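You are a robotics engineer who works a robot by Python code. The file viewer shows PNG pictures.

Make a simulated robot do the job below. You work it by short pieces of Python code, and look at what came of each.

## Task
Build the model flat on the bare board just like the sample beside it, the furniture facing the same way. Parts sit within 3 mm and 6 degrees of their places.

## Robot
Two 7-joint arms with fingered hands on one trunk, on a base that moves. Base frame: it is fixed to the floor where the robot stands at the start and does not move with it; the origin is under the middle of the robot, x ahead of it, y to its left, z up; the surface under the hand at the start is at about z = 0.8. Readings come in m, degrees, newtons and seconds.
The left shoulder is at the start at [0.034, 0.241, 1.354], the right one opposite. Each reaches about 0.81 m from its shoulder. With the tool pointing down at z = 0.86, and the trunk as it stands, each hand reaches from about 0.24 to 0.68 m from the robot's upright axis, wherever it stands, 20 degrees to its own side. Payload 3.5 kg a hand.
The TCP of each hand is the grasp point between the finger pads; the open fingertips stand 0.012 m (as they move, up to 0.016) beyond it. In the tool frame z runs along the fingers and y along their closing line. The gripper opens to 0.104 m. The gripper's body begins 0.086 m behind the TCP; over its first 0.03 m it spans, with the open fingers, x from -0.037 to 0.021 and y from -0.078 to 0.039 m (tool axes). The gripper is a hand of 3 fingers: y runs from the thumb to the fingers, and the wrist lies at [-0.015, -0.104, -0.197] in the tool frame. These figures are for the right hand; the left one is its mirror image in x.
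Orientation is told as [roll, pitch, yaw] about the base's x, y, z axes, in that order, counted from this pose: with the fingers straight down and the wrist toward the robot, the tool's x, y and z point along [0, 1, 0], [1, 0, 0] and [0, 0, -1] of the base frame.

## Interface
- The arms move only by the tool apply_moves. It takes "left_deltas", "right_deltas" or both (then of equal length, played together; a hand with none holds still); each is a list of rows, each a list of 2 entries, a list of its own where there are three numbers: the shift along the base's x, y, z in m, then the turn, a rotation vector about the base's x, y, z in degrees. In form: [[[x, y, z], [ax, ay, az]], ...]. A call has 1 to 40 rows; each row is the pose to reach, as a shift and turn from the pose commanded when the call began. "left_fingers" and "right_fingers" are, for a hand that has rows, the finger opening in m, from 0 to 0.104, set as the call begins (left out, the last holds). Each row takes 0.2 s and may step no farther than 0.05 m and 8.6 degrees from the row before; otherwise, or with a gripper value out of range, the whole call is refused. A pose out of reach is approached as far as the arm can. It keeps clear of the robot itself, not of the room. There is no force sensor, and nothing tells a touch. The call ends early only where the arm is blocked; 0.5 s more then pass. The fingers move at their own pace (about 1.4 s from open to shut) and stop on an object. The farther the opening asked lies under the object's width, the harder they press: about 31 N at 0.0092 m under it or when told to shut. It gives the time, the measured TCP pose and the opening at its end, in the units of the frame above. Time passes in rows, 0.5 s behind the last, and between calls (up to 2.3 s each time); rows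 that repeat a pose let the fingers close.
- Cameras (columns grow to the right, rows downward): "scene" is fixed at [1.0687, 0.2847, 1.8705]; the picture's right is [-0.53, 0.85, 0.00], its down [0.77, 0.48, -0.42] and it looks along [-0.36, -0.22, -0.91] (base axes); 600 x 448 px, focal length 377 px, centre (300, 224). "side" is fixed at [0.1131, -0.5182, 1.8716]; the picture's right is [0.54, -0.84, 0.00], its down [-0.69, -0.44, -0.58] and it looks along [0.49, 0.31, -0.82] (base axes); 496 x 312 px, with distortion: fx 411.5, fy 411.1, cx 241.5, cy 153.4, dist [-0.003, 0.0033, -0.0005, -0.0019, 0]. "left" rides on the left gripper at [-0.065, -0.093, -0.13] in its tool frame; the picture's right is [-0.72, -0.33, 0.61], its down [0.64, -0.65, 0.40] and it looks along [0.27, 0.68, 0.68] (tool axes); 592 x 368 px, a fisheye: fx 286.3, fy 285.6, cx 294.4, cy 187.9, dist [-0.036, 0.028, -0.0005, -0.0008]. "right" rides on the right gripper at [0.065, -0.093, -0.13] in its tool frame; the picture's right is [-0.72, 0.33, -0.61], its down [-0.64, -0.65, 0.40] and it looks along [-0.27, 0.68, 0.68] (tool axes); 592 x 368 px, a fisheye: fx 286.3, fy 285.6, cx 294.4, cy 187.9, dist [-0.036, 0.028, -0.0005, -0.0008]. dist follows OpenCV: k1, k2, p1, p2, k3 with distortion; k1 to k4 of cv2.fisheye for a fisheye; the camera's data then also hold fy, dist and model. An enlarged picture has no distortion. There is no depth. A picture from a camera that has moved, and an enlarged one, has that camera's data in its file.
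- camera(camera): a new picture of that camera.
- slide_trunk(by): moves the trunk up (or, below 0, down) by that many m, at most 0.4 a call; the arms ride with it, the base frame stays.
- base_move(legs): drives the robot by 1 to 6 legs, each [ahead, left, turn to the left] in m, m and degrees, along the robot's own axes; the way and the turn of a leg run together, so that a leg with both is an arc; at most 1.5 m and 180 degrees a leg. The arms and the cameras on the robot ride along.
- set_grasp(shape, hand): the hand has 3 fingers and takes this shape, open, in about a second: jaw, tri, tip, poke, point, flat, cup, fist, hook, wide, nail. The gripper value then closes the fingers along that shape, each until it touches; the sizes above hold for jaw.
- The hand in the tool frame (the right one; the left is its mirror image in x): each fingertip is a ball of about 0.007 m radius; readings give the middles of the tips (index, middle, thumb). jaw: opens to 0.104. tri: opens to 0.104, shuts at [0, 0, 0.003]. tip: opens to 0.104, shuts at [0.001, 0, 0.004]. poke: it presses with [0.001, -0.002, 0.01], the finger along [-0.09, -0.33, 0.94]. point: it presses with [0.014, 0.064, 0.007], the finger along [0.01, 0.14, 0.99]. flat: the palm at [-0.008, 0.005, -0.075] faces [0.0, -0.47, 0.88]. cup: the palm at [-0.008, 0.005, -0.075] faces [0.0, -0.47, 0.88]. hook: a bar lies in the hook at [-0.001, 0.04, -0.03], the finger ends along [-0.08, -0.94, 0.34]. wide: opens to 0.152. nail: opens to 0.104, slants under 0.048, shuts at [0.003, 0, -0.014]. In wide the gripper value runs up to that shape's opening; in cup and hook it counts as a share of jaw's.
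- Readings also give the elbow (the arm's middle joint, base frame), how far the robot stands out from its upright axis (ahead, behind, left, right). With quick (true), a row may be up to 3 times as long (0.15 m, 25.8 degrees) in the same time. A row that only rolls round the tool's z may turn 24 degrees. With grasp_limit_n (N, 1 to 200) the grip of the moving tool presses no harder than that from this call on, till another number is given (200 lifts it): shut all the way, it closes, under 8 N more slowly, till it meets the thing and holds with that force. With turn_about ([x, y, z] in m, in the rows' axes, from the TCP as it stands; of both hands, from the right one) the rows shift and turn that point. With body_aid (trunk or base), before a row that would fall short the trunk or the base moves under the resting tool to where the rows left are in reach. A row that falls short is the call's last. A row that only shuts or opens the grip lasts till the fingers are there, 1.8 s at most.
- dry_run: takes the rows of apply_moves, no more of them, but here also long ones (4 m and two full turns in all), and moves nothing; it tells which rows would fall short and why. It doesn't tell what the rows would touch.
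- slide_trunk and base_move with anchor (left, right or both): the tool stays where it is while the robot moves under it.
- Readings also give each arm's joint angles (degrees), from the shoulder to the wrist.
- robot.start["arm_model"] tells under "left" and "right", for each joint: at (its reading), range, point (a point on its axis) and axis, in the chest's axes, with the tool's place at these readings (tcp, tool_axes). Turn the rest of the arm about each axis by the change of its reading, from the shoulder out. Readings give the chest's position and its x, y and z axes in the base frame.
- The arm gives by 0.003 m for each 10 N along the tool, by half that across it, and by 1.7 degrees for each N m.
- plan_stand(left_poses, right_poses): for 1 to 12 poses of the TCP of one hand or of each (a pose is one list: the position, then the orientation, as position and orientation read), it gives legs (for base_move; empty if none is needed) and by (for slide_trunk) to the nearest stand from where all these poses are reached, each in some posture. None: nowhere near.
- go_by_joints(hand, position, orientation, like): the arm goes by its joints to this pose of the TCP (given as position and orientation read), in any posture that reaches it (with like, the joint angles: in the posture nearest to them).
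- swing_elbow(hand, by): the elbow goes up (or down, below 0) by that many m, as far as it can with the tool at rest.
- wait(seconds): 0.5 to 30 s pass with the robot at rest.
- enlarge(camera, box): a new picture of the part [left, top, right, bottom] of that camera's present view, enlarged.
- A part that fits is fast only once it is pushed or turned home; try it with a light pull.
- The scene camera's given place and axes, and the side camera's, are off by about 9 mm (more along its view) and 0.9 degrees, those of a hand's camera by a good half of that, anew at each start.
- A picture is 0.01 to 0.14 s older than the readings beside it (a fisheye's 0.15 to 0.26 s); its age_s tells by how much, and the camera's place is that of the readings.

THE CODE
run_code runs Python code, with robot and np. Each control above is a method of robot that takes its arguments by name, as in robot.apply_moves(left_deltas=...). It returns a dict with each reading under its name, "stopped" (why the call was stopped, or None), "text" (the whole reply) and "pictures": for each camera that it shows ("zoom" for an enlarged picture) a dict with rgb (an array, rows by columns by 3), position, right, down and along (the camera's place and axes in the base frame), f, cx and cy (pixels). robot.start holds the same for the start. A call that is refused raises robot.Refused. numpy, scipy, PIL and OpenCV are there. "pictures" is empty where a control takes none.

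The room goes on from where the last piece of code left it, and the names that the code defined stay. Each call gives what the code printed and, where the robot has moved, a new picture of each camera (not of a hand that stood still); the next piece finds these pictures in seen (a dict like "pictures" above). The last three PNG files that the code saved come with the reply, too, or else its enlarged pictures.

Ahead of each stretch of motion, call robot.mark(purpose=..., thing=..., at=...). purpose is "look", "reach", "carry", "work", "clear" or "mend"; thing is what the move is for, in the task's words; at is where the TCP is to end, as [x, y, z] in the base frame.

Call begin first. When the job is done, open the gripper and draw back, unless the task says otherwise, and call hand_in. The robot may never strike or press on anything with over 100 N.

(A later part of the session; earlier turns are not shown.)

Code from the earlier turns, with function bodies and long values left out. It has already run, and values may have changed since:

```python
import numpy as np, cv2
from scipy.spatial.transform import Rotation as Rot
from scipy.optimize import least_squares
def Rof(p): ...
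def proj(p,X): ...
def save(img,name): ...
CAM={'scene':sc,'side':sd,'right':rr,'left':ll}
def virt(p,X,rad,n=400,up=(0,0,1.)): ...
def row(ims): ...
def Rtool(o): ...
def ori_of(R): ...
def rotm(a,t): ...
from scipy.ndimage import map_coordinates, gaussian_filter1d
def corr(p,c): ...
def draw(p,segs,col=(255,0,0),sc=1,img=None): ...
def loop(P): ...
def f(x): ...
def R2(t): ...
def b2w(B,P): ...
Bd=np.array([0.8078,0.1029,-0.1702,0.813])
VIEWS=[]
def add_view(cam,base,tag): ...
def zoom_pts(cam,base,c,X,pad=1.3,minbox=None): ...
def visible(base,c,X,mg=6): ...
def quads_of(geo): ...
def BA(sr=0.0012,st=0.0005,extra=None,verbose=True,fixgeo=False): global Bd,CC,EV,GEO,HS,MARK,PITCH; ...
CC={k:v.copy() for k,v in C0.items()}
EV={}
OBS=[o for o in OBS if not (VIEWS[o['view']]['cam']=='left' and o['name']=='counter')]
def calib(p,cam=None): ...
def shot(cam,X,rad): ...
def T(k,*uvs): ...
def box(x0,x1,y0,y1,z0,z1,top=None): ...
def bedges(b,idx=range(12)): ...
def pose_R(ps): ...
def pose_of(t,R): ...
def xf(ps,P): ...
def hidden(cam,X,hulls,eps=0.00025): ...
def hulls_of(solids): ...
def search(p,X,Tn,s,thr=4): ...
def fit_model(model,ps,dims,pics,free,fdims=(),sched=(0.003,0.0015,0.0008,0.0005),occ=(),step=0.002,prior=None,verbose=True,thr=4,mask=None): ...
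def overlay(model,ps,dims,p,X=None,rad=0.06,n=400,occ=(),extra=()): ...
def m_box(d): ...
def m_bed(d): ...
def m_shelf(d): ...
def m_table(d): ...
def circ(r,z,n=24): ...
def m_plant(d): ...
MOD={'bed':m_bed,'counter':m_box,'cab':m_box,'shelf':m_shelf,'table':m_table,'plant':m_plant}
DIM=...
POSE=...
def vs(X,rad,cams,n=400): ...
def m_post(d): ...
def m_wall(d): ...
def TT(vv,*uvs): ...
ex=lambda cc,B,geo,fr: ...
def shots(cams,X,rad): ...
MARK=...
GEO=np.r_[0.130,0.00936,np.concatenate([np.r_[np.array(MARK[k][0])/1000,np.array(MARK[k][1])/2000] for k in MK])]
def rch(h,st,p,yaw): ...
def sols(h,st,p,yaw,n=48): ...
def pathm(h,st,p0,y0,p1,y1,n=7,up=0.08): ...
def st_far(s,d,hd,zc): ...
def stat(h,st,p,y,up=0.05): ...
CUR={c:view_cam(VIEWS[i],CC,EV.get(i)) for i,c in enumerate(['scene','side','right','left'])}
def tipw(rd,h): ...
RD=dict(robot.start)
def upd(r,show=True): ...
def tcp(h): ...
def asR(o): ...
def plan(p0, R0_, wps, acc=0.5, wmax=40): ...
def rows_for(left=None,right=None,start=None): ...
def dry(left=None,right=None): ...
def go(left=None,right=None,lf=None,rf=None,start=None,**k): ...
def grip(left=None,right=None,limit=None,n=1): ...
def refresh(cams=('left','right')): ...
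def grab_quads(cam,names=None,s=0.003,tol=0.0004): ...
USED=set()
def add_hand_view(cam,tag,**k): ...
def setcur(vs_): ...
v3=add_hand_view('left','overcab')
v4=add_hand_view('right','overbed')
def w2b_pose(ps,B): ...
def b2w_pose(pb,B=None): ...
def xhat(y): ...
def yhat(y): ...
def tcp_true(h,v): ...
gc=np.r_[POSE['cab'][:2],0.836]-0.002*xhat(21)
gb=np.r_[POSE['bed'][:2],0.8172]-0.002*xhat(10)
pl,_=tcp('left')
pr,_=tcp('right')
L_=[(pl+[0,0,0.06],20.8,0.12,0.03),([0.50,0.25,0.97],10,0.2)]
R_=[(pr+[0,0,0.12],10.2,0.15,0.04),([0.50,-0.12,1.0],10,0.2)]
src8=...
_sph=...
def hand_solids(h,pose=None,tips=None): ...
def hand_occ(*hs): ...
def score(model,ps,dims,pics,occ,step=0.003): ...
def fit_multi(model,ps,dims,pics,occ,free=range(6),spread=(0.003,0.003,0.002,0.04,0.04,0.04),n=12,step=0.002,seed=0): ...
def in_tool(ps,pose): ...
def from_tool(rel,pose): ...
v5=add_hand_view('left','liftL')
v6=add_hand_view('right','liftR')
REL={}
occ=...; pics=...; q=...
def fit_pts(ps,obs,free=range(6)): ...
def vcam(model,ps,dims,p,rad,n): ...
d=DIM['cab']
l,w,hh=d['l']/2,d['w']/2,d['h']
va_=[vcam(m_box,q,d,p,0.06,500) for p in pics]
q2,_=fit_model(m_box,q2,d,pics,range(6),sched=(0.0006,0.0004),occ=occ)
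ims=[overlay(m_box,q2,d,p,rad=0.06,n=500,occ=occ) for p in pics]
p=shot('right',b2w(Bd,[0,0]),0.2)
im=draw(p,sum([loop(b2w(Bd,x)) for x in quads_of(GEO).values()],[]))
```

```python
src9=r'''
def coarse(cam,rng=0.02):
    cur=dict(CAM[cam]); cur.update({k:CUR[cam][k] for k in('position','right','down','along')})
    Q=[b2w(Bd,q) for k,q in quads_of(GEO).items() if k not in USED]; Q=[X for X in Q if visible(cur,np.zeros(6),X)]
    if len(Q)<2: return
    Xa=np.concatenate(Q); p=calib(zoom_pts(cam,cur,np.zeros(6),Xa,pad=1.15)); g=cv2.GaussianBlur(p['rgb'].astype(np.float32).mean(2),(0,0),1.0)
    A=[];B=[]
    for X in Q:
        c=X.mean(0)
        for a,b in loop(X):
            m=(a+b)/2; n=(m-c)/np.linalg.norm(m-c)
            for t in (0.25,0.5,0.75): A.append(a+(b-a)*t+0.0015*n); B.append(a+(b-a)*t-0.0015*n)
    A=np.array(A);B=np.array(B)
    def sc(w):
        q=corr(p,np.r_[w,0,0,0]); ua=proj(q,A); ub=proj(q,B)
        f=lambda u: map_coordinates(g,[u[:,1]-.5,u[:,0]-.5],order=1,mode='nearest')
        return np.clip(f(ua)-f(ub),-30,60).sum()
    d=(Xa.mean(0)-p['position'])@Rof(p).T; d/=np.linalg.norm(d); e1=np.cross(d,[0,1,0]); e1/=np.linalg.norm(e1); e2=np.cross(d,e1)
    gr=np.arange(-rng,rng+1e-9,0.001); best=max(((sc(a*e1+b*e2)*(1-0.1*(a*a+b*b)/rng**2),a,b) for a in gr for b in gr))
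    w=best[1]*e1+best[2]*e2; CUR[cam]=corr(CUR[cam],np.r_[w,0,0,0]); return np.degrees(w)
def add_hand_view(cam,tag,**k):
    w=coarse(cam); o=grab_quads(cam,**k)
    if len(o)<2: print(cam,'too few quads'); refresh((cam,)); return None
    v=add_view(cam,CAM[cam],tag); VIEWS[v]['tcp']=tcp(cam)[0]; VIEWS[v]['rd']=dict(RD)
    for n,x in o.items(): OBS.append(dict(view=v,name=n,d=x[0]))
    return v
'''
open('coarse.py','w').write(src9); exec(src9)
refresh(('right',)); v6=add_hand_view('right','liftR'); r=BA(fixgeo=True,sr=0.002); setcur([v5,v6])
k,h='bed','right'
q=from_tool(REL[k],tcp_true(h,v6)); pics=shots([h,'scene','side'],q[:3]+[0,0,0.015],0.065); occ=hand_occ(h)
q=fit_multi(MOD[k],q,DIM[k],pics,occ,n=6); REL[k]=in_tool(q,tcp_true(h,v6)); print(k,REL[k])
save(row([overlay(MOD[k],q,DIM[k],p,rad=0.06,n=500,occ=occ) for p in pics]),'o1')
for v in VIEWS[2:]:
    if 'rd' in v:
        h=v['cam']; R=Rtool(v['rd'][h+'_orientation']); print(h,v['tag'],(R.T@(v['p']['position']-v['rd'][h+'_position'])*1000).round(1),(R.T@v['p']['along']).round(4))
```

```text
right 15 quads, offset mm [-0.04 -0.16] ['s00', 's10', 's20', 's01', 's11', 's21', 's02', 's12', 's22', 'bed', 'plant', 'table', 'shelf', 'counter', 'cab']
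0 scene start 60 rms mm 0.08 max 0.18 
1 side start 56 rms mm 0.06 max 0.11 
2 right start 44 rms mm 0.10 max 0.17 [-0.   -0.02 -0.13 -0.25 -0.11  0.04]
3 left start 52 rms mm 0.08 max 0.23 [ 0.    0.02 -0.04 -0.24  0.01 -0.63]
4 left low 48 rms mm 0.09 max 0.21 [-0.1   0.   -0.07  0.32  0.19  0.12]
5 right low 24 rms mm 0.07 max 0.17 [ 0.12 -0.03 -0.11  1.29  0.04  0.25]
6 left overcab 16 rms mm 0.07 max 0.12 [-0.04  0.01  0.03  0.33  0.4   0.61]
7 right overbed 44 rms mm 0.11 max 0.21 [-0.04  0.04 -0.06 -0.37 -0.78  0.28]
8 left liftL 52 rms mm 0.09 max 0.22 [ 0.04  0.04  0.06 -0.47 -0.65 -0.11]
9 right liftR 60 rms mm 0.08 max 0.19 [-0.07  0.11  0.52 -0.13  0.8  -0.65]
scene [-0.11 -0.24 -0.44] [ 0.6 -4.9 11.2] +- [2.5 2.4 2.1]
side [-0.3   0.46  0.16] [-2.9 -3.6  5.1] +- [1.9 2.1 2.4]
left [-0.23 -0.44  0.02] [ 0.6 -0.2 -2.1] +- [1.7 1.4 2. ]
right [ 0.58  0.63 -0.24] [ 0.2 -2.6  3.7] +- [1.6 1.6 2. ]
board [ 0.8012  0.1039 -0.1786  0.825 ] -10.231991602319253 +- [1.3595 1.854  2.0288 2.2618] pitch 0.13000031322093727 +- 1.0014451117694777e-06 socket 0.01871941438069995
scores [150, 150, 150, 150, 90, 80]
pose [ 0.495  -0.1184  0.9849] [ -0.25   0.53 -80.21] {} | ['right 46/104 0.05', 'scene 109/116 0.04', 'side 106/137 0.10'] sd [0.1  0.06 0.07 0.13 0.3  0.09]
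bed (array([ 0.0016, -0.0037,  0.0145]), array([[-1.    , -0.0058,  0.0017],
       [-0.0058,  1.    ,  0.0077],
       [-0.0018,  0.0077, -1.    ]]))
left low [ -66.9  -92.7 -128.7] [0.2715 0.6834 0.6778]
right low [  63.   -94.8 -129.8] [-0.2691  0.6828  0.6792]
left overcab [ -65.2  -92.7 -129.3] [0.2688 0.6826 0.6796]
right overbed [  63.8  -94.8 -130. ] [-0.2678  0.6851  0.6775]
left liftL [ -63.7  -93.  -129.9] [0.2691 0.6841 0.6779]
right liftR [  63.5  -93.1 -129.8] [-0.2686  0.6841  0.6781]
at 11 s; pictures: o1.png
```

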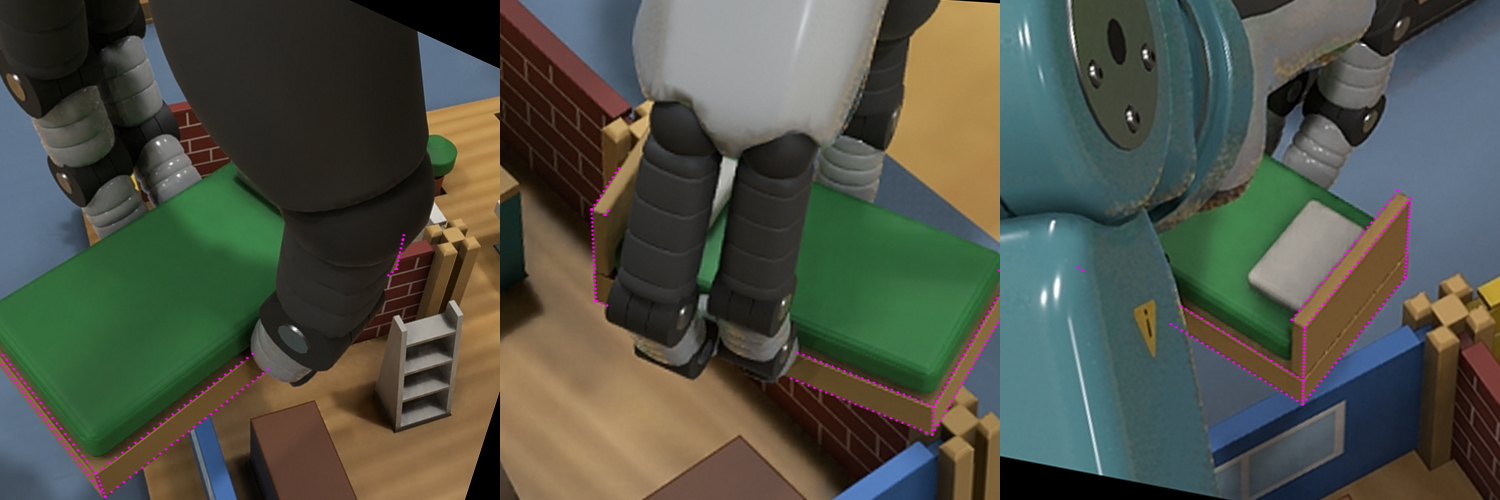

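```python
src10=r'''
MOUNT={}
for h,s in (('left',-1),('right',1)):
    Rs=[Rtool(v['rd'][h+'_orientation']).T@Rof(v['p']).T for v in VIEWS if v['cam']==h and 'rd' in v]+[Rtool(robot.start[h+'_orientation']).T@Rof(robot.start['pictures'][h]).T]
    MOUNT[h]=(np.array([0.065*s,-0.093,-0.13]),Rot.from_matrix(np.array(Rs)).mean().as_matrix())
def tcp_vis(h,cam=None):
    c=cam or CUR[h]; Rc=Rof(c); Rg=Rot.from_rotvec(CC[h][:3]).as_matrix().T@Rc; pg=c['position']-Rg.T@CC[h][3:]
    R=Rg.T@MOUNT[h][1].T; return pg-R@MOUNT[h][0],R
def leg(p0,p1,arc=True):
    th=np.radians(p1[2]-p0[2]); d=R2(np.radians(p0[2])).T@(np.array(p1[:2])-p0[:2])
    if arc and abs(th)>1e-4:
        a,b=np.sin(th)/th,(1-np.cos(th))/th; d=np.linalg.solve([[a,-b],[b,a]],d)
    return [round(float(d[0]),4),round(float(d[1]),4),round(float(p1[2]-p0[2]),2)]
def base(): return np.array(RD['robot x, y, heading'],float)
'''
open('b.py','w').write(src10); exec(src10)
REL['bed']=in_tool(q,tcp_vis('right')); REL['cab']=in_tool(q2,tcp_vis('left')); print(REL['bed'][0],REL['cab'][0])
lg=leg(base(),[0.15,0.64,-45]); print(lg)
robot.mark(purpose='carry',thing='chest of drawers and bed',at=[0.68,0.09,0.97])
upd(robot.base_move(legs=[lg]))
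```

```text
[ 0.0031 -0.0037  0.0143] [ 0.0011 -0.0051  0.0305]
[-0.1138, 0.6631, -44.9]
t 14.9 stopped None base [0.1454, 0.634, -45.1]
  left [0.6751, 0.46, 0.97] [0.4, 0.0, -34.7] gap 0.0443 q [28.2, 14.5, -9.2, 118.2, 5.6, -103.1, 21.7]
  right [0.413, 0.1993, 0.9999] [0.0, 0.0, -35.3] gap 0.0361 q [46.8, 22.5, -38.5, 115.6, 25.1, -99.8, 37.9]
at 15 s; pictures: scene, right, left, side
```

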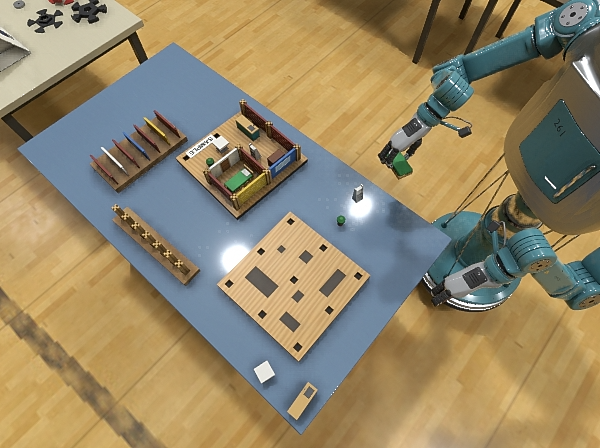

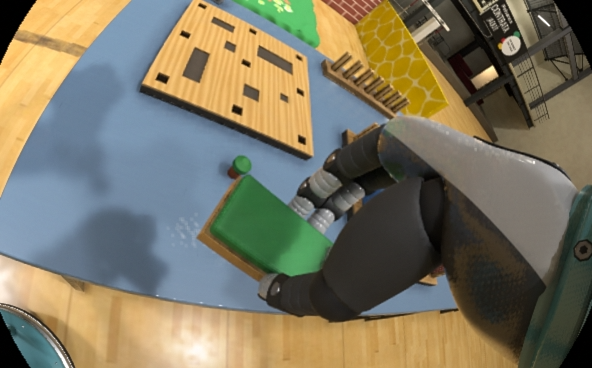

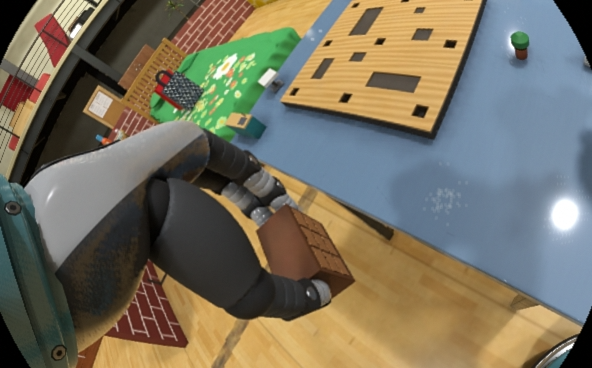

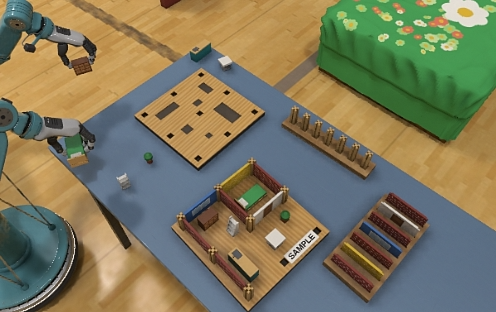

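```python
def look(tag,hands=('left','right'),verbose=False):
    refresh(hands); vs_=[add_hand_view(h,tag) for h in hands]
    BA(fixgeo=True,sr=0.002,st=0.0007,verbose=verbose); setcur(vs_)
    if not verbose:
        print('board',Bd,np.degrees(Bd[2]).round(2),[(VIEWS[v]['cam'],np.r_[np.degrees(EV[v][:3]),EV[v][3:]*1000].round(2)) for v in vs_ if v is not None])
    return vs_
look('corner')
lg=leg(base(),[0.64,0.648,-112]); print(lg)
upd(robot.base_move(legs=[lg]))
look('B',verbose=True)
```

```text
left 12 quads, offset mm [ 0.68 -0.29] ['s01', 's11', 's21', 's02', 's12', 's22', 'bed', 'plant', 'table', 'shelf', 'counter', 'cab']
right 14 quads, offset mm [-0.04 -0.73] ['s00', 's10', 's20', 's01', 's11', 's21', 's02', 's12', 'bed', 'plant', 'table', 'shelf', 'counter', 'cab']
board [ 0.8008  0.1026 -0.179   0.8251] -10.26 [('left', array([-0.05,  0.02,  0.01, -1.  , -0.32,  0.15])), ('right', array([ 0.01,  0.02, -0.12,  0.63,  0.57,  0.51]))]
[0.0895, 0.5164, -66.9]
t 18.4 stopped None base [0.6422, 0.654, -111.7]
  left [0.6878, 0.0954, 0.9688] [0.3, 0.0, -101.6] gap 0.0446 q [28.2, 14.5, -9.2, 118.2, 5.6, -103.1, 21.7]
  right [0.3448, 0.2334, 0.9997] [0.0, 0.0, -102.1] gap 0.036 q [46.8, 22.5, -38.5, 115.6, 25.1, -99.7, 37.9]
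left 3 quads, offset mm [0.17 0.77] ['s00', 's01', 'table']
right 3 quads, offset mm [0.68 0.55] ['s00', 's01', 'plant']
0 scene start 60 rms mm 0.08 max 0.18 
1 side start 56 rms mm 0.06 max 0.11 
2 right start 44 rms mm 0.09 max 0.17 [-0.01 -0.04 -0.08 -0.25 -0.22 -0.11]
3 left start 52 rms mm 0.08 max 0.23 [ 0.01  0.01 -0.03 -0.11  0.12 -0.61]
4 left low 48 rms mm 0.09 max 0.21 [-0.09 -0.   -0.06  0.48  0.35  0.24]
5 right low 24 rms mm 0.07 max 0.17 [ 0.11 -0.04 -0.06  1.44 -0.02  0.17]
6 left overcab 16 rms mm 0.07 max 0.12 [-0.03  0.01  0.03  0.28 -0.25  0.73]
7 right overbed 44 rms mm 0.11 max 0.21 [-0.04  0.02 -0.01 -0.28 -1.21  0.14]
8 left liftL 52 rms mm 0.09 max 0.22 [ 0.05  0.04  0.07 -0.44 -0.93 -0.01]
9 right liftR 60 rms mm 0.08 max 0.19 [-0.08  0.09  0.57 -0.08  0.4  -0.82]
10 left corner 48 rms mm 0.09 max 0.23 [-0.06  0.03  0.03 -0.7   1.23  0.26]
11 right corner 56 rms mm 0.10 max 0.26 [-0.    0.01 -0.1   1.26  2.19  0.5 ]
12 left B 12 rms mm 0.06 max 0.08 [-0.02 -0.06 -0.07 -0.2  -1.83 -0.65]
13 right B 12 rms mm 0.09 max 0.17 [ 0.04 -0.07 -0.05 -0.84  0.35  0.07]
scene [-0.11 -0.24 -0.46] [-1.5 -3.6 11.4] +- [1.8 2.  2.1]
side [-0.3   0.44  0.14] [-1.3 -4.1  6.5] +- [1.7 1.8 2. ]
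left [-0.25 -0.47  0.  ] [ 1.2 -1.8 -0.4] +- [1.5 1.  1.6]
right [ 0.64  0.61 -0.29] [ 1.1 -3.1  5.7] +- [1.5 1.  1.6]
board [ 0.8034  0.1027 -0.179   0.8242] -10.257363866877634 +- [0.411  0.5591 1.5743 2.2858] pitch 0.13000050260043167 +- 9.997854062262888e-07 socket 0.018719212113871918
at 18 s; pictures: scene, right, left, side, 373_zoom.png, 374_zoom.png, 375_zoom.png
```

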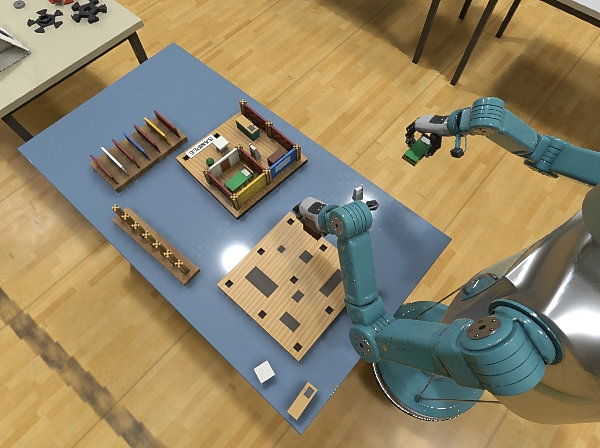

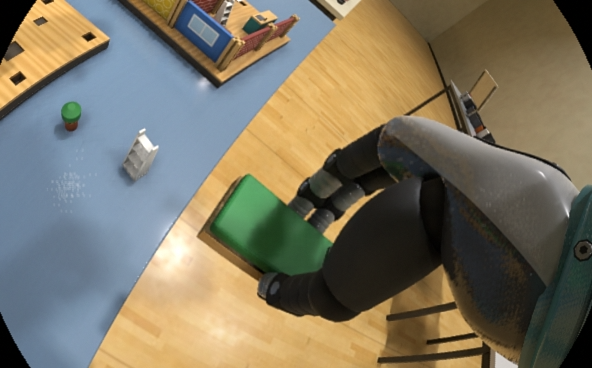

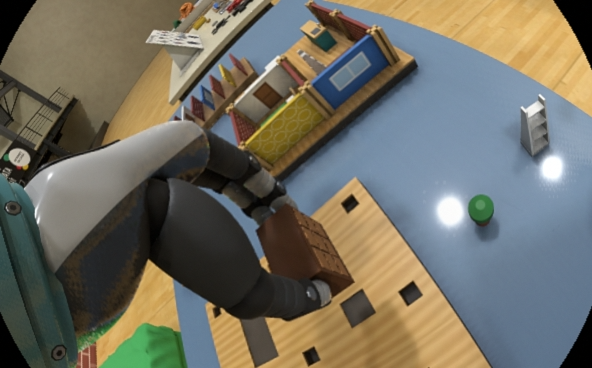

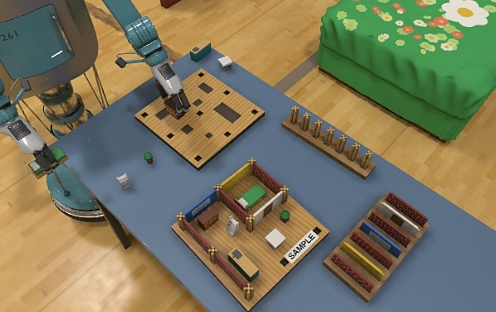

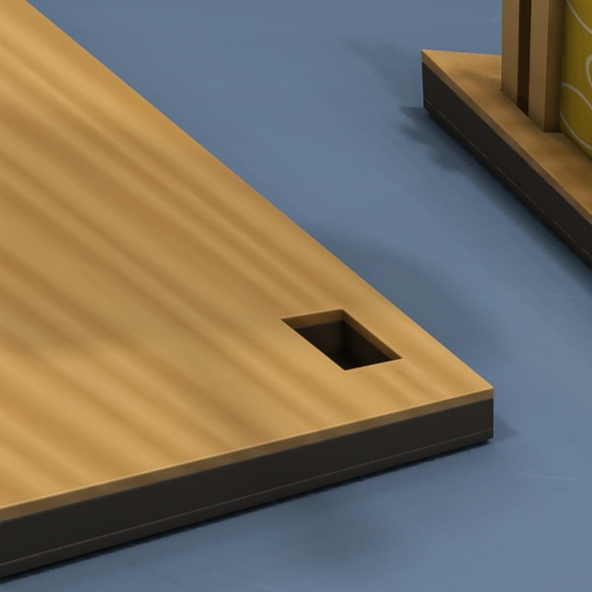

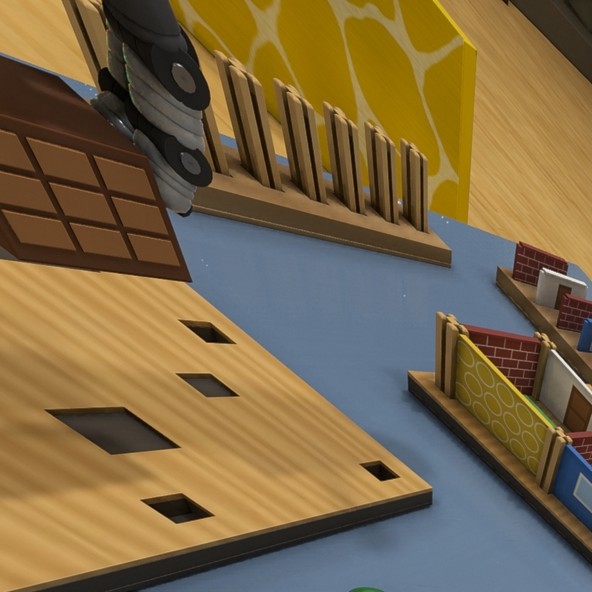

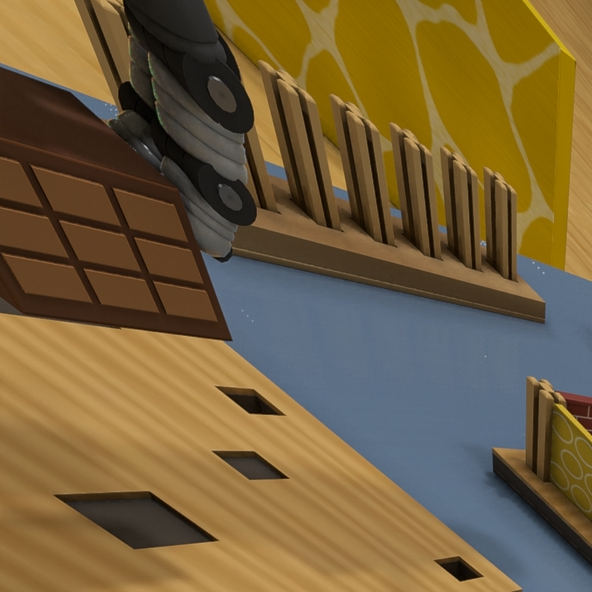

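```python
TYAW={'bed':90,'counter':0,'cab':-90,'shelf':90,'table':0,'plant':0}
def goal(k,dz,yaw=None):
    return b2w_pose(np.r_[MARK[k][0],dz,0,0,np.radians(TYAW[k] if yaw is None else yaw)])
def tool_for(ps,rel):
    R=pose_R(ps)@rel[1].T; return ps[:3]-R@rel[0],R
def err(ps,g):
    Rz=rotm(np.array([0,0,1.]),Bd[2]); d=Rz.T@(ps[:3]-g[:3]); a=Rz.T@Rot.from_matrix(pose_R(ps)@pose_R(g).T).as_rotvec(degrees=True)
    print('off (a,b,z) mm',(d*1000).round(2),'turn deg',a.round(2)); return d,a
p,R=tool_for(goal('cab',0.007),REL['cab']); print(p,ori_of(R))
L_=[(p+[0,0,0.05],R,0.2,0.04),(p,R,0.08)]
r=dry(L_)
if 'every row' in r['text']:
    robot.mark(purpose='carry',thing='chest of drawers',at=p.tolist())
    go(L_,start={'left':tcp_vis('left')})
    look('cabhover',('left',))
    k,h='cab','left'
    q=from_tool(REL[k],tcp_vis(h)); err(q,goal(k,0)); pics=shots([h,'scene','side'],q[:3]+[0,0,0.015],0.055); occ=hand_occ(h)
    q,_=fit_model(MOD[k],q,DIM[k],pics,range(6),sched=(0.001,0.0006,0.0004),occ=occ); err(q,goal(k,0)); print(in_tool(q,tcp_vis(h))[0],REL[k][0])
    pk=loop(b2w(Bd,quads_of(GEO)[k]))
    save(row([overlay(MOD[k],q,DIM[k],p,rad=0.05,n=500,occ=occ,extra=pk) for p in pics]),'o1')
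```

```text
[0.9061 0.1501 0.8616] [   2.0392    0.0924 -101.8814]
12 rows: every row is in reach
left fingertips at the last pose, as now bent (base frame): [[0.894, 0.125, 0.858], [0.91, 0.122, 0.86], [0.912, 0.184, 0.859]]
t 21.3 stopped None base [0.6425, 0.6538, -111.8]
  left [0.9073, 0.1522, 0.8619] [2.0, 0.1, -101.9] gap 0.0445 q [-11.2, 23.5, 25.8, 122.3, 27.7, -76.2, 1.2]
  right [0.3449, 0.2332, 0.9997] [0.0, 0.0, -102.1] gap 0.0361 q [46.8, 22.5, -38.5, 115.6, 25.1, -99.8, 37.9]
left 9 quads, offset mm [-0.04 -0.16] ['s10', 's01', 's11', 's12', 'bed', 'plant', 'table', 'shelf', 'counter']
board [ 0.8035  0.103  -0.1786  0.824 ] -10.23 [('left', array([ 0.04,  0.03, -0.06,  0.03, -0.44,  0.87]))]
off (a,b,z) mm [0.99 0.4  7.85] turn deg [ 0.15  0.08 -0.08]
pose [0.9107 0.1537 0.8319] [  -2.27   -1.49 -101.19] {} | ['left 56/125 0.15', 'scene 1/17 0.24', 'side 44/113 0.06'] sd [0.13 0.29 0.15 0.58 0.25 0.26]
off (a,b,z) mm [ 1.51 -1.1   7.87] turn deg [-1.96 -1.88 -0.96]
[ 0.0017 -0.0036  0.0305] [ 0.0011 -0.0051  0.0305]
at 21 s; pictures: scene, left, side, o1.png
```

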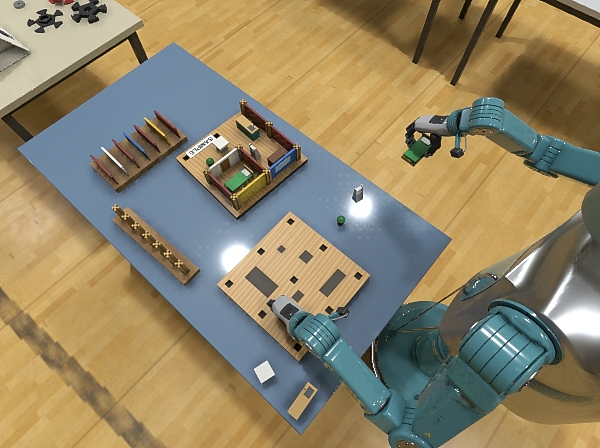

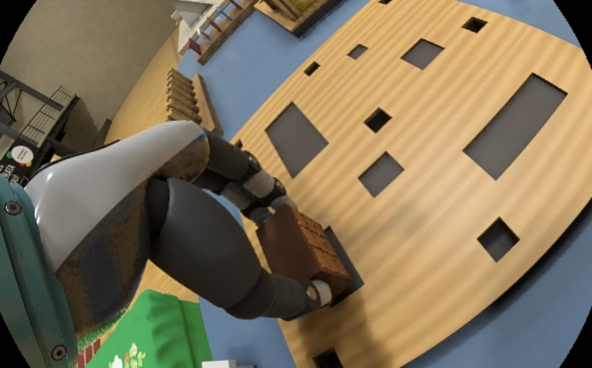

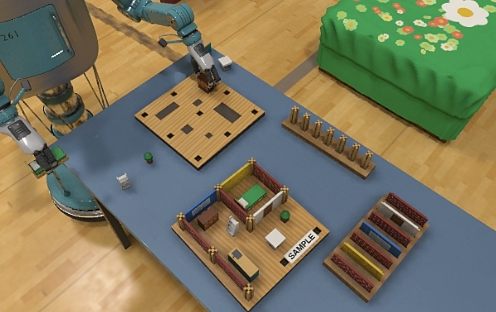

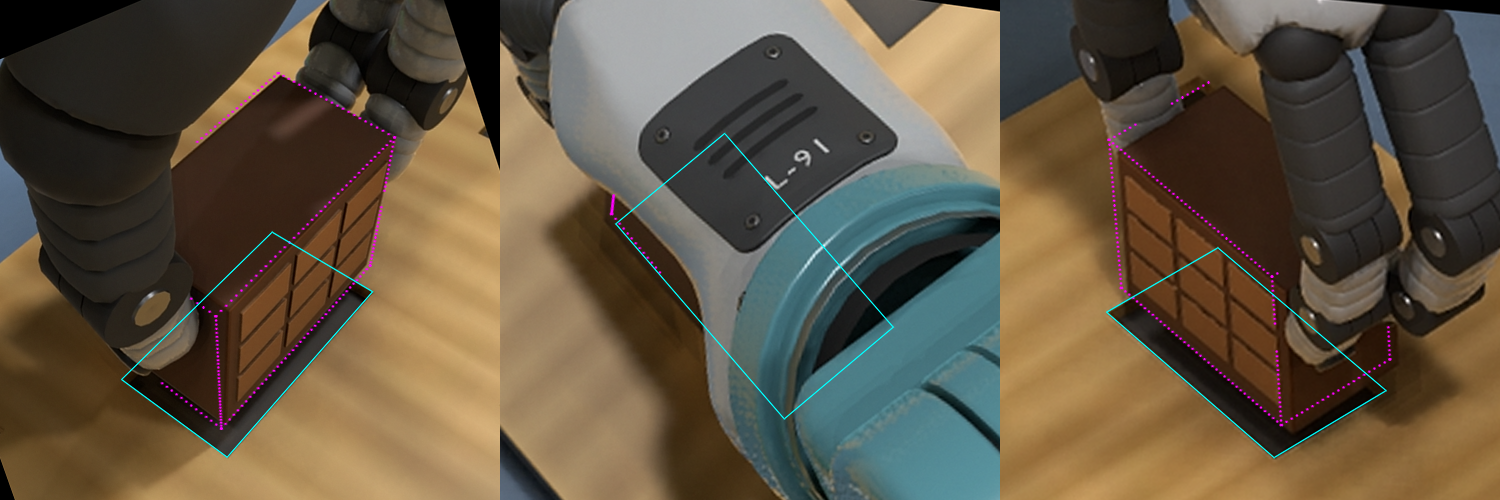

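```python
LUT=(255*(np.arange(256)/255)**0.55).astype(np.uint8)
def bright(p):
    q=dict(p); q['rgb']=LUT[p['rgb']]; return q
va_=[vcam(m_box,q,d,p,0.05,500) for p in pics]
q2=fit_pts(q,[(va_[0],[(l,w,hh),(l,-w,hh),(-l,-w,hh),(-l,-w,0)],[(280,76),(395,139),(229,307),(233,427)]),
 (va_[2],[(-l,-w,hh),(-l,w,hh),(-l,-w,0),(l,-w,0),(l,w,0)],[(117,151),(221,86),(124,293),(292,434),(398,366)])])
pb=[bright(p) for p in pics]
q2,_=fit_model(m_box,q2,d,pb,range(6),sched=(0.0006,0.0004),occ=occ,thr=2.5); err(q2,goal(k,0)); print(in_tool(q2,tcp_vis(h)),REL[k])
save(row([overlay(MOD[k],q2,DIM[k],p,rad=0.042,n=750,occ=occ) for p in (pb[0],pb[2])]),'o1'); print(RD['left_fingertips'])
```

```text
pts [0.9109 0.1527 0.8303] [ -0.1  -1.9 -99. ] res 4.6
pose [0.9116 0.1526 0.8303] [ -0.43  -2.79 -99.6 ] {} | ['left 113/116 0.02', 'scene 18/28 0.21', 'side 107/112 0.04'] sd [0.06 0.1  0.08 0.22 0.1  0.11]
off (a,b,z) mm [ 2.54 -2.05  6.32] turn deg [ 0.06 -2.83  0.63]
(array([ 0.0027, -0.0027,  0.0321]), array([[ 0.0408,  0.9991, -0.0151],
       [ 0.9992, -0.0409, -0.0014],
       [-0.0021, -0.015 , -0.9999]])) (array([ 0.0011, -0.0051,  0.0305]), array([[ 0.0284,  0.999 ,  0.0356],
       [ 0.9996, -0.0283, -0.0016],
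       [-0.0006,  0.0356, -0.9994]]))
[[-0.0059, 0.0275, 0.0045], [0.0109, 0.0271, 0.003], [-0.0011, -0.034, 0.003]]
at 21 s; pictures: o1.png
```

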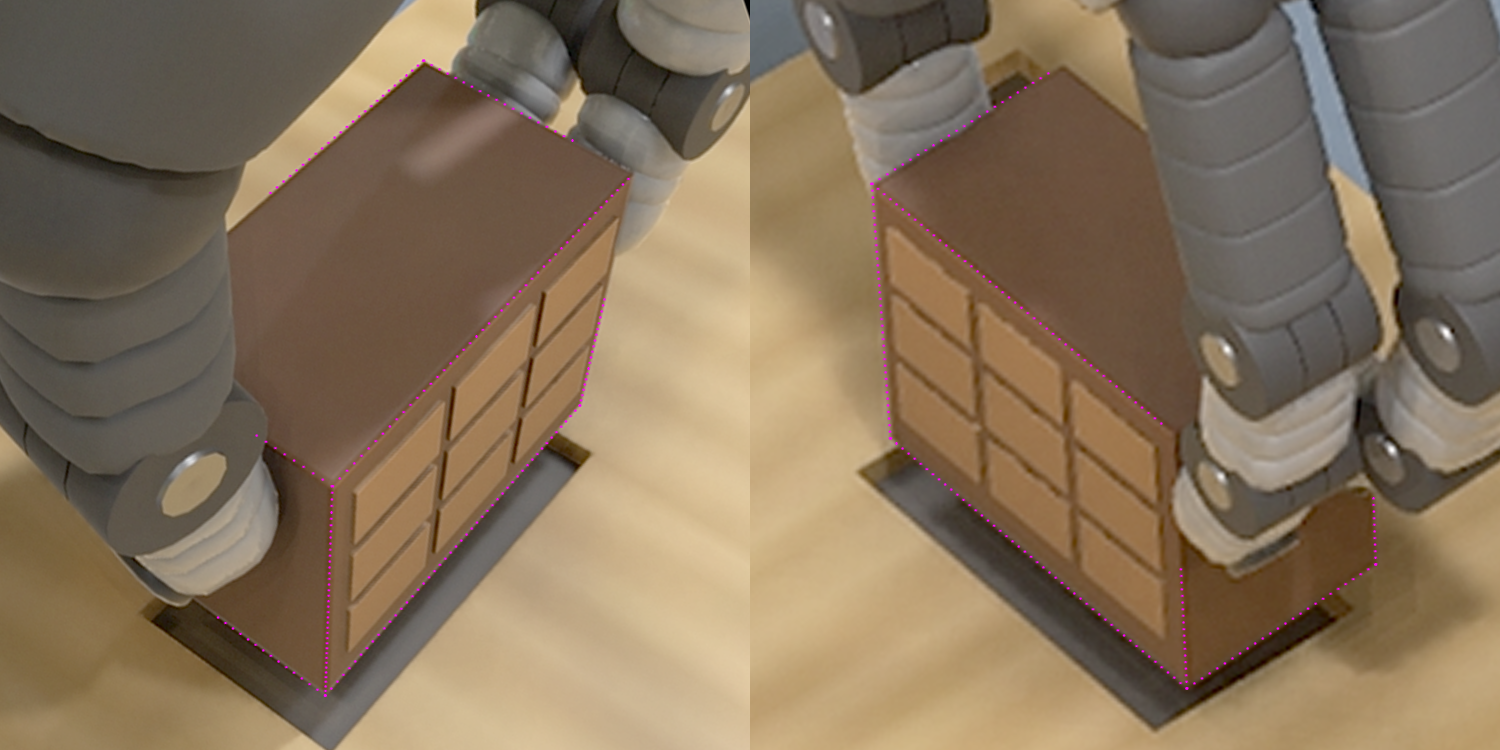

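```python
src11=r'''
RELC={}
def campose(h): return CUR[h]['position'],Rof(CUR[h]).T
def hold(k,h,q): RELC[k]=in_tool(q,campose(h))
def held(k,h): return from_tool(RELC[k],campose(h))
def tool_to(k,h,g): return tool_for(g,in_tool(held(k,h),tcp_vis(h)))
def remeasure(k,h,g,cams=('scene','side'),rad=0.055,multi=0,model=None,dims=None,occ_extra=(),sched=(0.0008,0.0005,0.0004),q0=None,n=500,free=range(6),step=0.002,ext=(),name='o1',center=None):
    global LASTP,LASTOCC
    model=model or MOD[k]; dims=dims or DIM[k]; q=held(k,h) if q0 is None else q0
    c=xf(q,np.concatenate(model(dims)[0]).mean(0) if center is None else np.array(center)); pics=[bright(p) for p in shots([h]+list(cams),c,rad)]; occ=hand_occ(h)+list(occ_extra)
    if multi: q2=fit_multi(model,q,dims,pics,occ,free=free,n=multi,step=step)
    else: q2,_=fit_model(model,q,dims,pics,free,sched=sched,occ=occ,thr=2.5,step=step)
    if g is not None: err(q2,g)
    t,R=in_tool(q2,tcp_vis(h)); print('in tool',(t*1000).round(1),'moved in hand mm',((q2[:3]-q[:3])*1000).round(2),'deg',Rot.from_matrix(pose_R(q2)@pose_R(q).T).as_rotvec(degrees=True).round(2))
    hold(k,h,q2); LASTP=pics; LASTOCC=occ
    save(row([overlay(model,q2,dims,p,X=c,rad=rad*0.85,n=n,occ=occ,extra=ext) for p in pics]),name)
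    return q2
'''
open('h2.py','w').write(src11); exec(src11)
hold('cab','left',q2)
p,R=tool_to('cab','left',goal('cab',0.0018))
go([(p,R,0.04)],start={'left':tcp_vis('left')})
look('cab2',('left',))
q=remeasure('cab','left',goal('cab',0),cams=('side',),n=700)
```

```text
t 22.1 stopped None base [0.6425, 0.6538, -111.8]
  left [0.9061, 0.1535, 0.8581] [-0.8, 0.0, -102.4] gap 0.0445 q [-11.9, 23.2, 27.3, 121.0, 31.4, -74.7, 0.0]
  right [0.345, 0.2333, 0.9997] [0.0, 0.0, -102.1] gap 0.0361 q [46.8, 22.5, -38.5, 115.6, 25.2, -99.7, 37.9]
left 8 quads, offset mm [ 0.06 -0.47] ['s10', 's01', 's11', 's12', 'plant', 'table', 'shelf', 'counter']
board [ 0.8037  0.1034 -0.178   0.8239] -10.2 [('left', array([-0.18, -0.85,  0.27,  0.06, -1.83,  2.26]))]
pose [0.9083 0.1545 0.827 ] [  -0.21    0.54 -100.02] {} | ['left 93/118 0.10', 'side 101/112 0.07'] sd [0.11 0.11 0.11 0.25 0.19 0.2 ]
off (a,b,z) mm [-1.11 -1.13  3.08] turn deg [-0.3   0.5   0.18]
in tool [ 1.8 -2.6 31.7] moved in hand mm [-1.    0.32  0.27] deg [ 0.05  1.41 -0.33]
at 22 s; pictures: scene, left, side, o1.png
```

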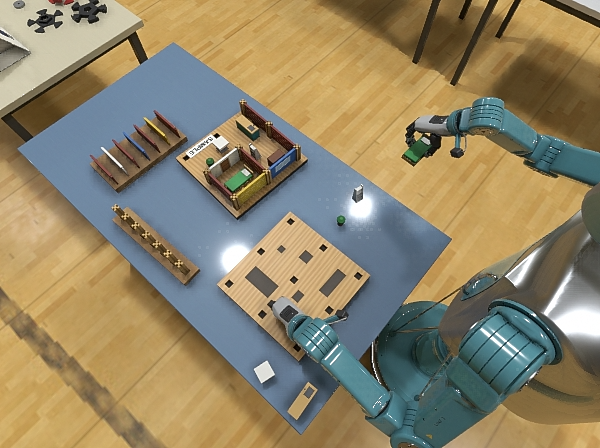

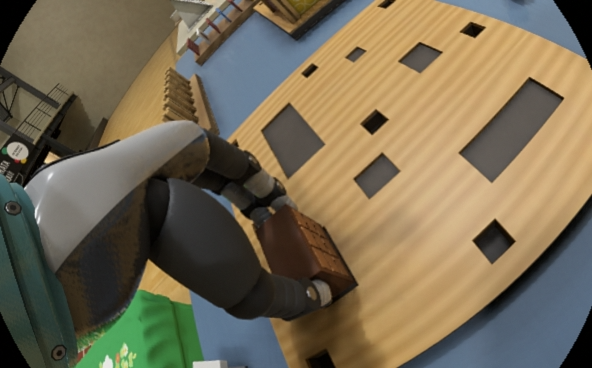

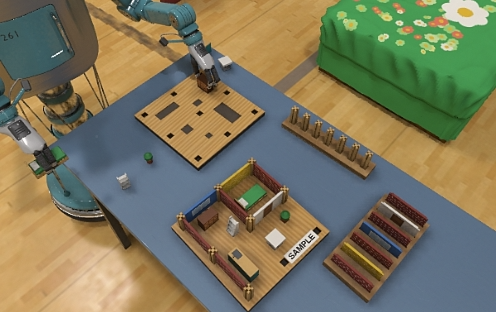

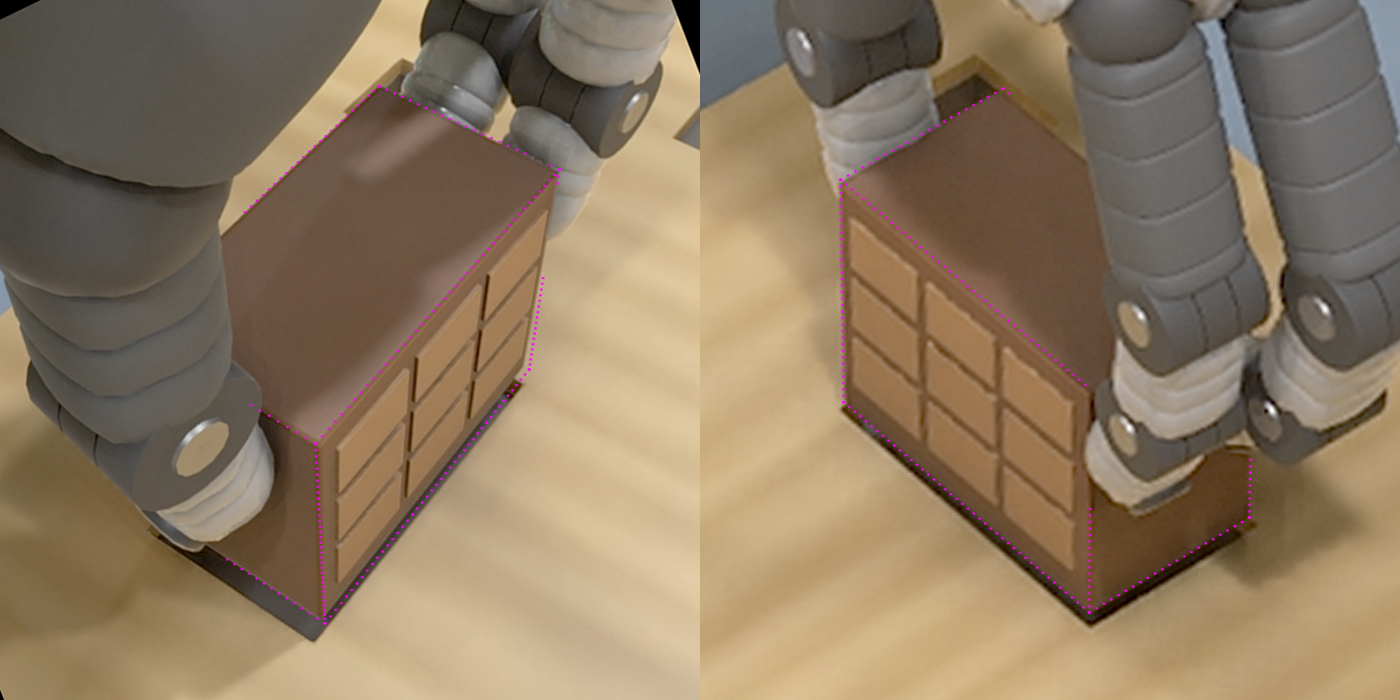

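```python
r=BA(fixgeo=True,sr=0.004,st=0.001); v=len(VIEWS)-1; setcur([v])
print(tcp(h)[0],ori_of(tcp(h)[1]),tcp_vis(h)[0],ori_of(tcp_vis(h)[1]))
hold('cab','left',q2) if False else None
pics=[bright(p) for p in shots(['left','side'],q[:3]+[0,0,.02],0.055)]
q3=fit_multi(m_box,q,DIM['cab'],pics,hand_occ('left'),spread=(0.001,0.001,0.001,0.015,0.015,0.015),n=10); err(q3,goal('cab',0)); print(in_tool(q3,tcp_vis(h)))
save(row([overlay(m_box,q3,DIM['cab'],p,rad=0.045,n=700,occ=hand_occ('left')) for p in pics]),'o1')
```

```text
0 scene start 60 rms mm 0.08 max 0.18 
1 side start 56 rms mm 0.06 max 0.11 
2 right start 44 rms mm 0.09 max 0.17 [ 0.   -0.01 -0.13  0.14 -0.1  -0.06]
3 left start 52 rms mm 0.08 max 0.23 [-0.07  0.03 -0.06 -0.12  0.18 -0.9 ]
4 left low 48 rms mm 0.09 max 0.21 [-0.18  0.02 -0.09  0.46  0.21 -0.14]
5 right low 24 rms mm 0.07 max 0.17 [ 0.13 -0.01 -0.1   1.76  0.04  0.13]
6 left overcab 16 rms mm 0.07 max 0.12 [-0.11  0.01  0.    0.22 -0.4   0.38]
7 right overbed 44 rms mm 0.11 max 0.21 [-0.03  0.06 -0.05 -0.24 -1.18  0.16]
8 left liftL 52 rms mm 0.09 max 0.22 [-0.03  0.05  0.04 -0.55 -1.02 -0.4 ]
9 right liftR 60 rms mm 0.08 max 0.19 [-0.07  0.13  0.53  0.11  0.39 -0.81]
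10 left corner 48 rms mm 0.09 max 0.23 [-0.11  0.09  0.   -1.27  1.64 -0.12]
11 right corner 56 rms mm 0.10 max 0.27 [ 0.03  0.03 -0.15  0.96  2.46  0.53]
12 left B 12 rms mm 0.06 max 0.08 [-0.02 -0.04 -0.1  -0.3  -0.91 -1.1 ]
13 right B 12 rms mm 0.09 max 0.19 [ 0.09 -0.11 -0.09 -1.    0.84  0.07]
14 left cabhover 36 rms mm 0.06 max 0.15 [ 0.09  0.11 -0.09  0.    0.17  0.62]
15 left cab2 32 rms mm 0.07 max 0.15 [-0.16 -0.82  0.25  0.02 -1.82  2.25]
scene [-0.1  -0.22 -0.4 ] [-0.8 -3.  11.3] +- [1.8 2.  2.1]
side [-0.3   0.48  0.2 ] [-0.6 -4.6  7. ] +- [1.9 1.8 2. ]
left [-0.18 -0.36  0.02] [ 1.1 -2.1 -0.2] +- [1.5 1.  1.6]
right [ 0.55  0.62 -0.21] [ 0.9 -3.2  6. ] +- [1.5 1.1 1.7]
board [ 0.8036  0.1034 -0.1778  0.824 ] -10.187836260072471 +- [0.4222 0.5579 1.8183 2.2979] pitch 0.13000045982517133 +- 9.977216091779097e-07 socket 0.0187202279678198
[0.9061 0.1535 0.8581] [  -0.8    0.  -102.4] [0.9059 0.1524 0.8586] [  -0.0398    0.0308 -102.1107]
scores [99, 99, 99, 99, 99, 99, 99, 77, 77, 74]
pose [0.9081 0.1545 0.8271] [ -0.3    0.77 -99.98] {} | ['left 93/121 0.09', 'side 84/112 0.09'] sd [0.11 0.12 0.11 0.29 0.19 0.21]
off (a,b,z) mm [-1.2  -1.17  3.1 ] turn deg [-0.43  0.7   0.21]
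(array([ 0.0018, -0.0026,  0.0316]), array([[ 0.0372,  0.9992,  0.0113],
       [ 0.9993, -0.0371, -0.0085],
       [-0.0081,  0.0116, -0.9999]]))
at 22 s; pictures: o1.png
```

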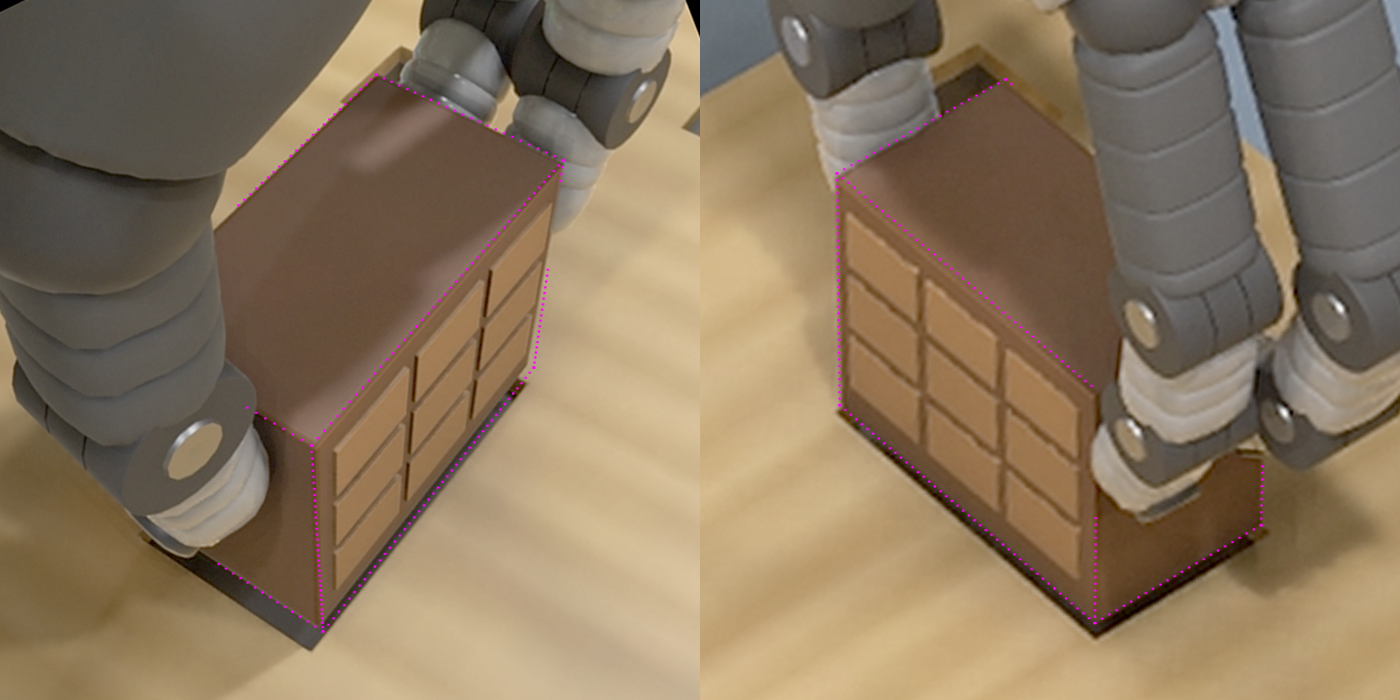

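```python
print(CAM['left']['age_s'],[p['age_s'] for p in pics])
def drop_views(idx):
    global OBS
    OBS=[o for o in OBS if o['view'] not in idx]
drop_views([9,15])
upd(robot.wait(seconds=0.5))
def look(tag,hands=('left',),verbose=False,wait=True):
    if wait: upd(robot.wait(seconds=0.5),False)
    refresh(hands); vs_=[add_hand_view(h,tag) for h in hands]
    BA(fixgeo=True,sr=0.002,st=0.0008,verbose=verbose); setcur(vs_)
    if not verbose:
        print('board',Bd,np.degrees(Bd[2]).round(2),[(VIEWS[v]['cam'],np.r_[np.degrees(EV[v][:3]),EV[v][3:]*1000].round(2)) for v in vs_ if v is not None])
    return vs_
look('cab3',wait=False)
q=remeasure('cab','left',goal('cab',0),cams=('side',),n=700,sched=(0.0015,0.001,0.0006,0.0004))
```

```text
0.229 [0.229, 0.075]
t 22.6 stopped None base [0.6425, 0.6538, -111.8]
  left [0.9061, 0.1537, 0.8581] [-0.9, 0.0, -102.3] gap 0.0445 q [-11.9, 23.2, 27.3, 121.1, 31.4, -74.7, 0.0]
  right [0.3449, 0.2332, 0.9997] [0.0, 0.0, -102.1] gap 0.0361 q [46.8, 22.5, -38.5, 115.6, 25.1, -99.7, 37.9]
left 9 quads, offset mm [-0.14 -0.44] ['s10', 's01', 's11', 's12', 'bed', 'plant', 'table', 'shelf', 'counter']
board [ 0.8035  0.1033 -0.1781  0.824 ] -10.21 [('left', array([-0.02, -0.02, -0.04,  0.14, -0.88,  1.16]))]
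pose [0.9083 0.1557 0.8257] [  0.45   1.04 -99.86] {} | ['left 115/121 0.06', 'side 74/113 0.19'] sd [0.11 0.12 0.1  0.24 0.17 0.15]
off (a,b,z) mm [-1.14  0.13  1.73] turn deg [0.26 1.1  0.34]
in tool [ 2.2 -2.7 31.8] moved in hand mm [ 0.45 -0.09 -0.15] deg [ 0.46 -0.34  0.47]
at 23 s; pictures: scene, side, o1.png
```

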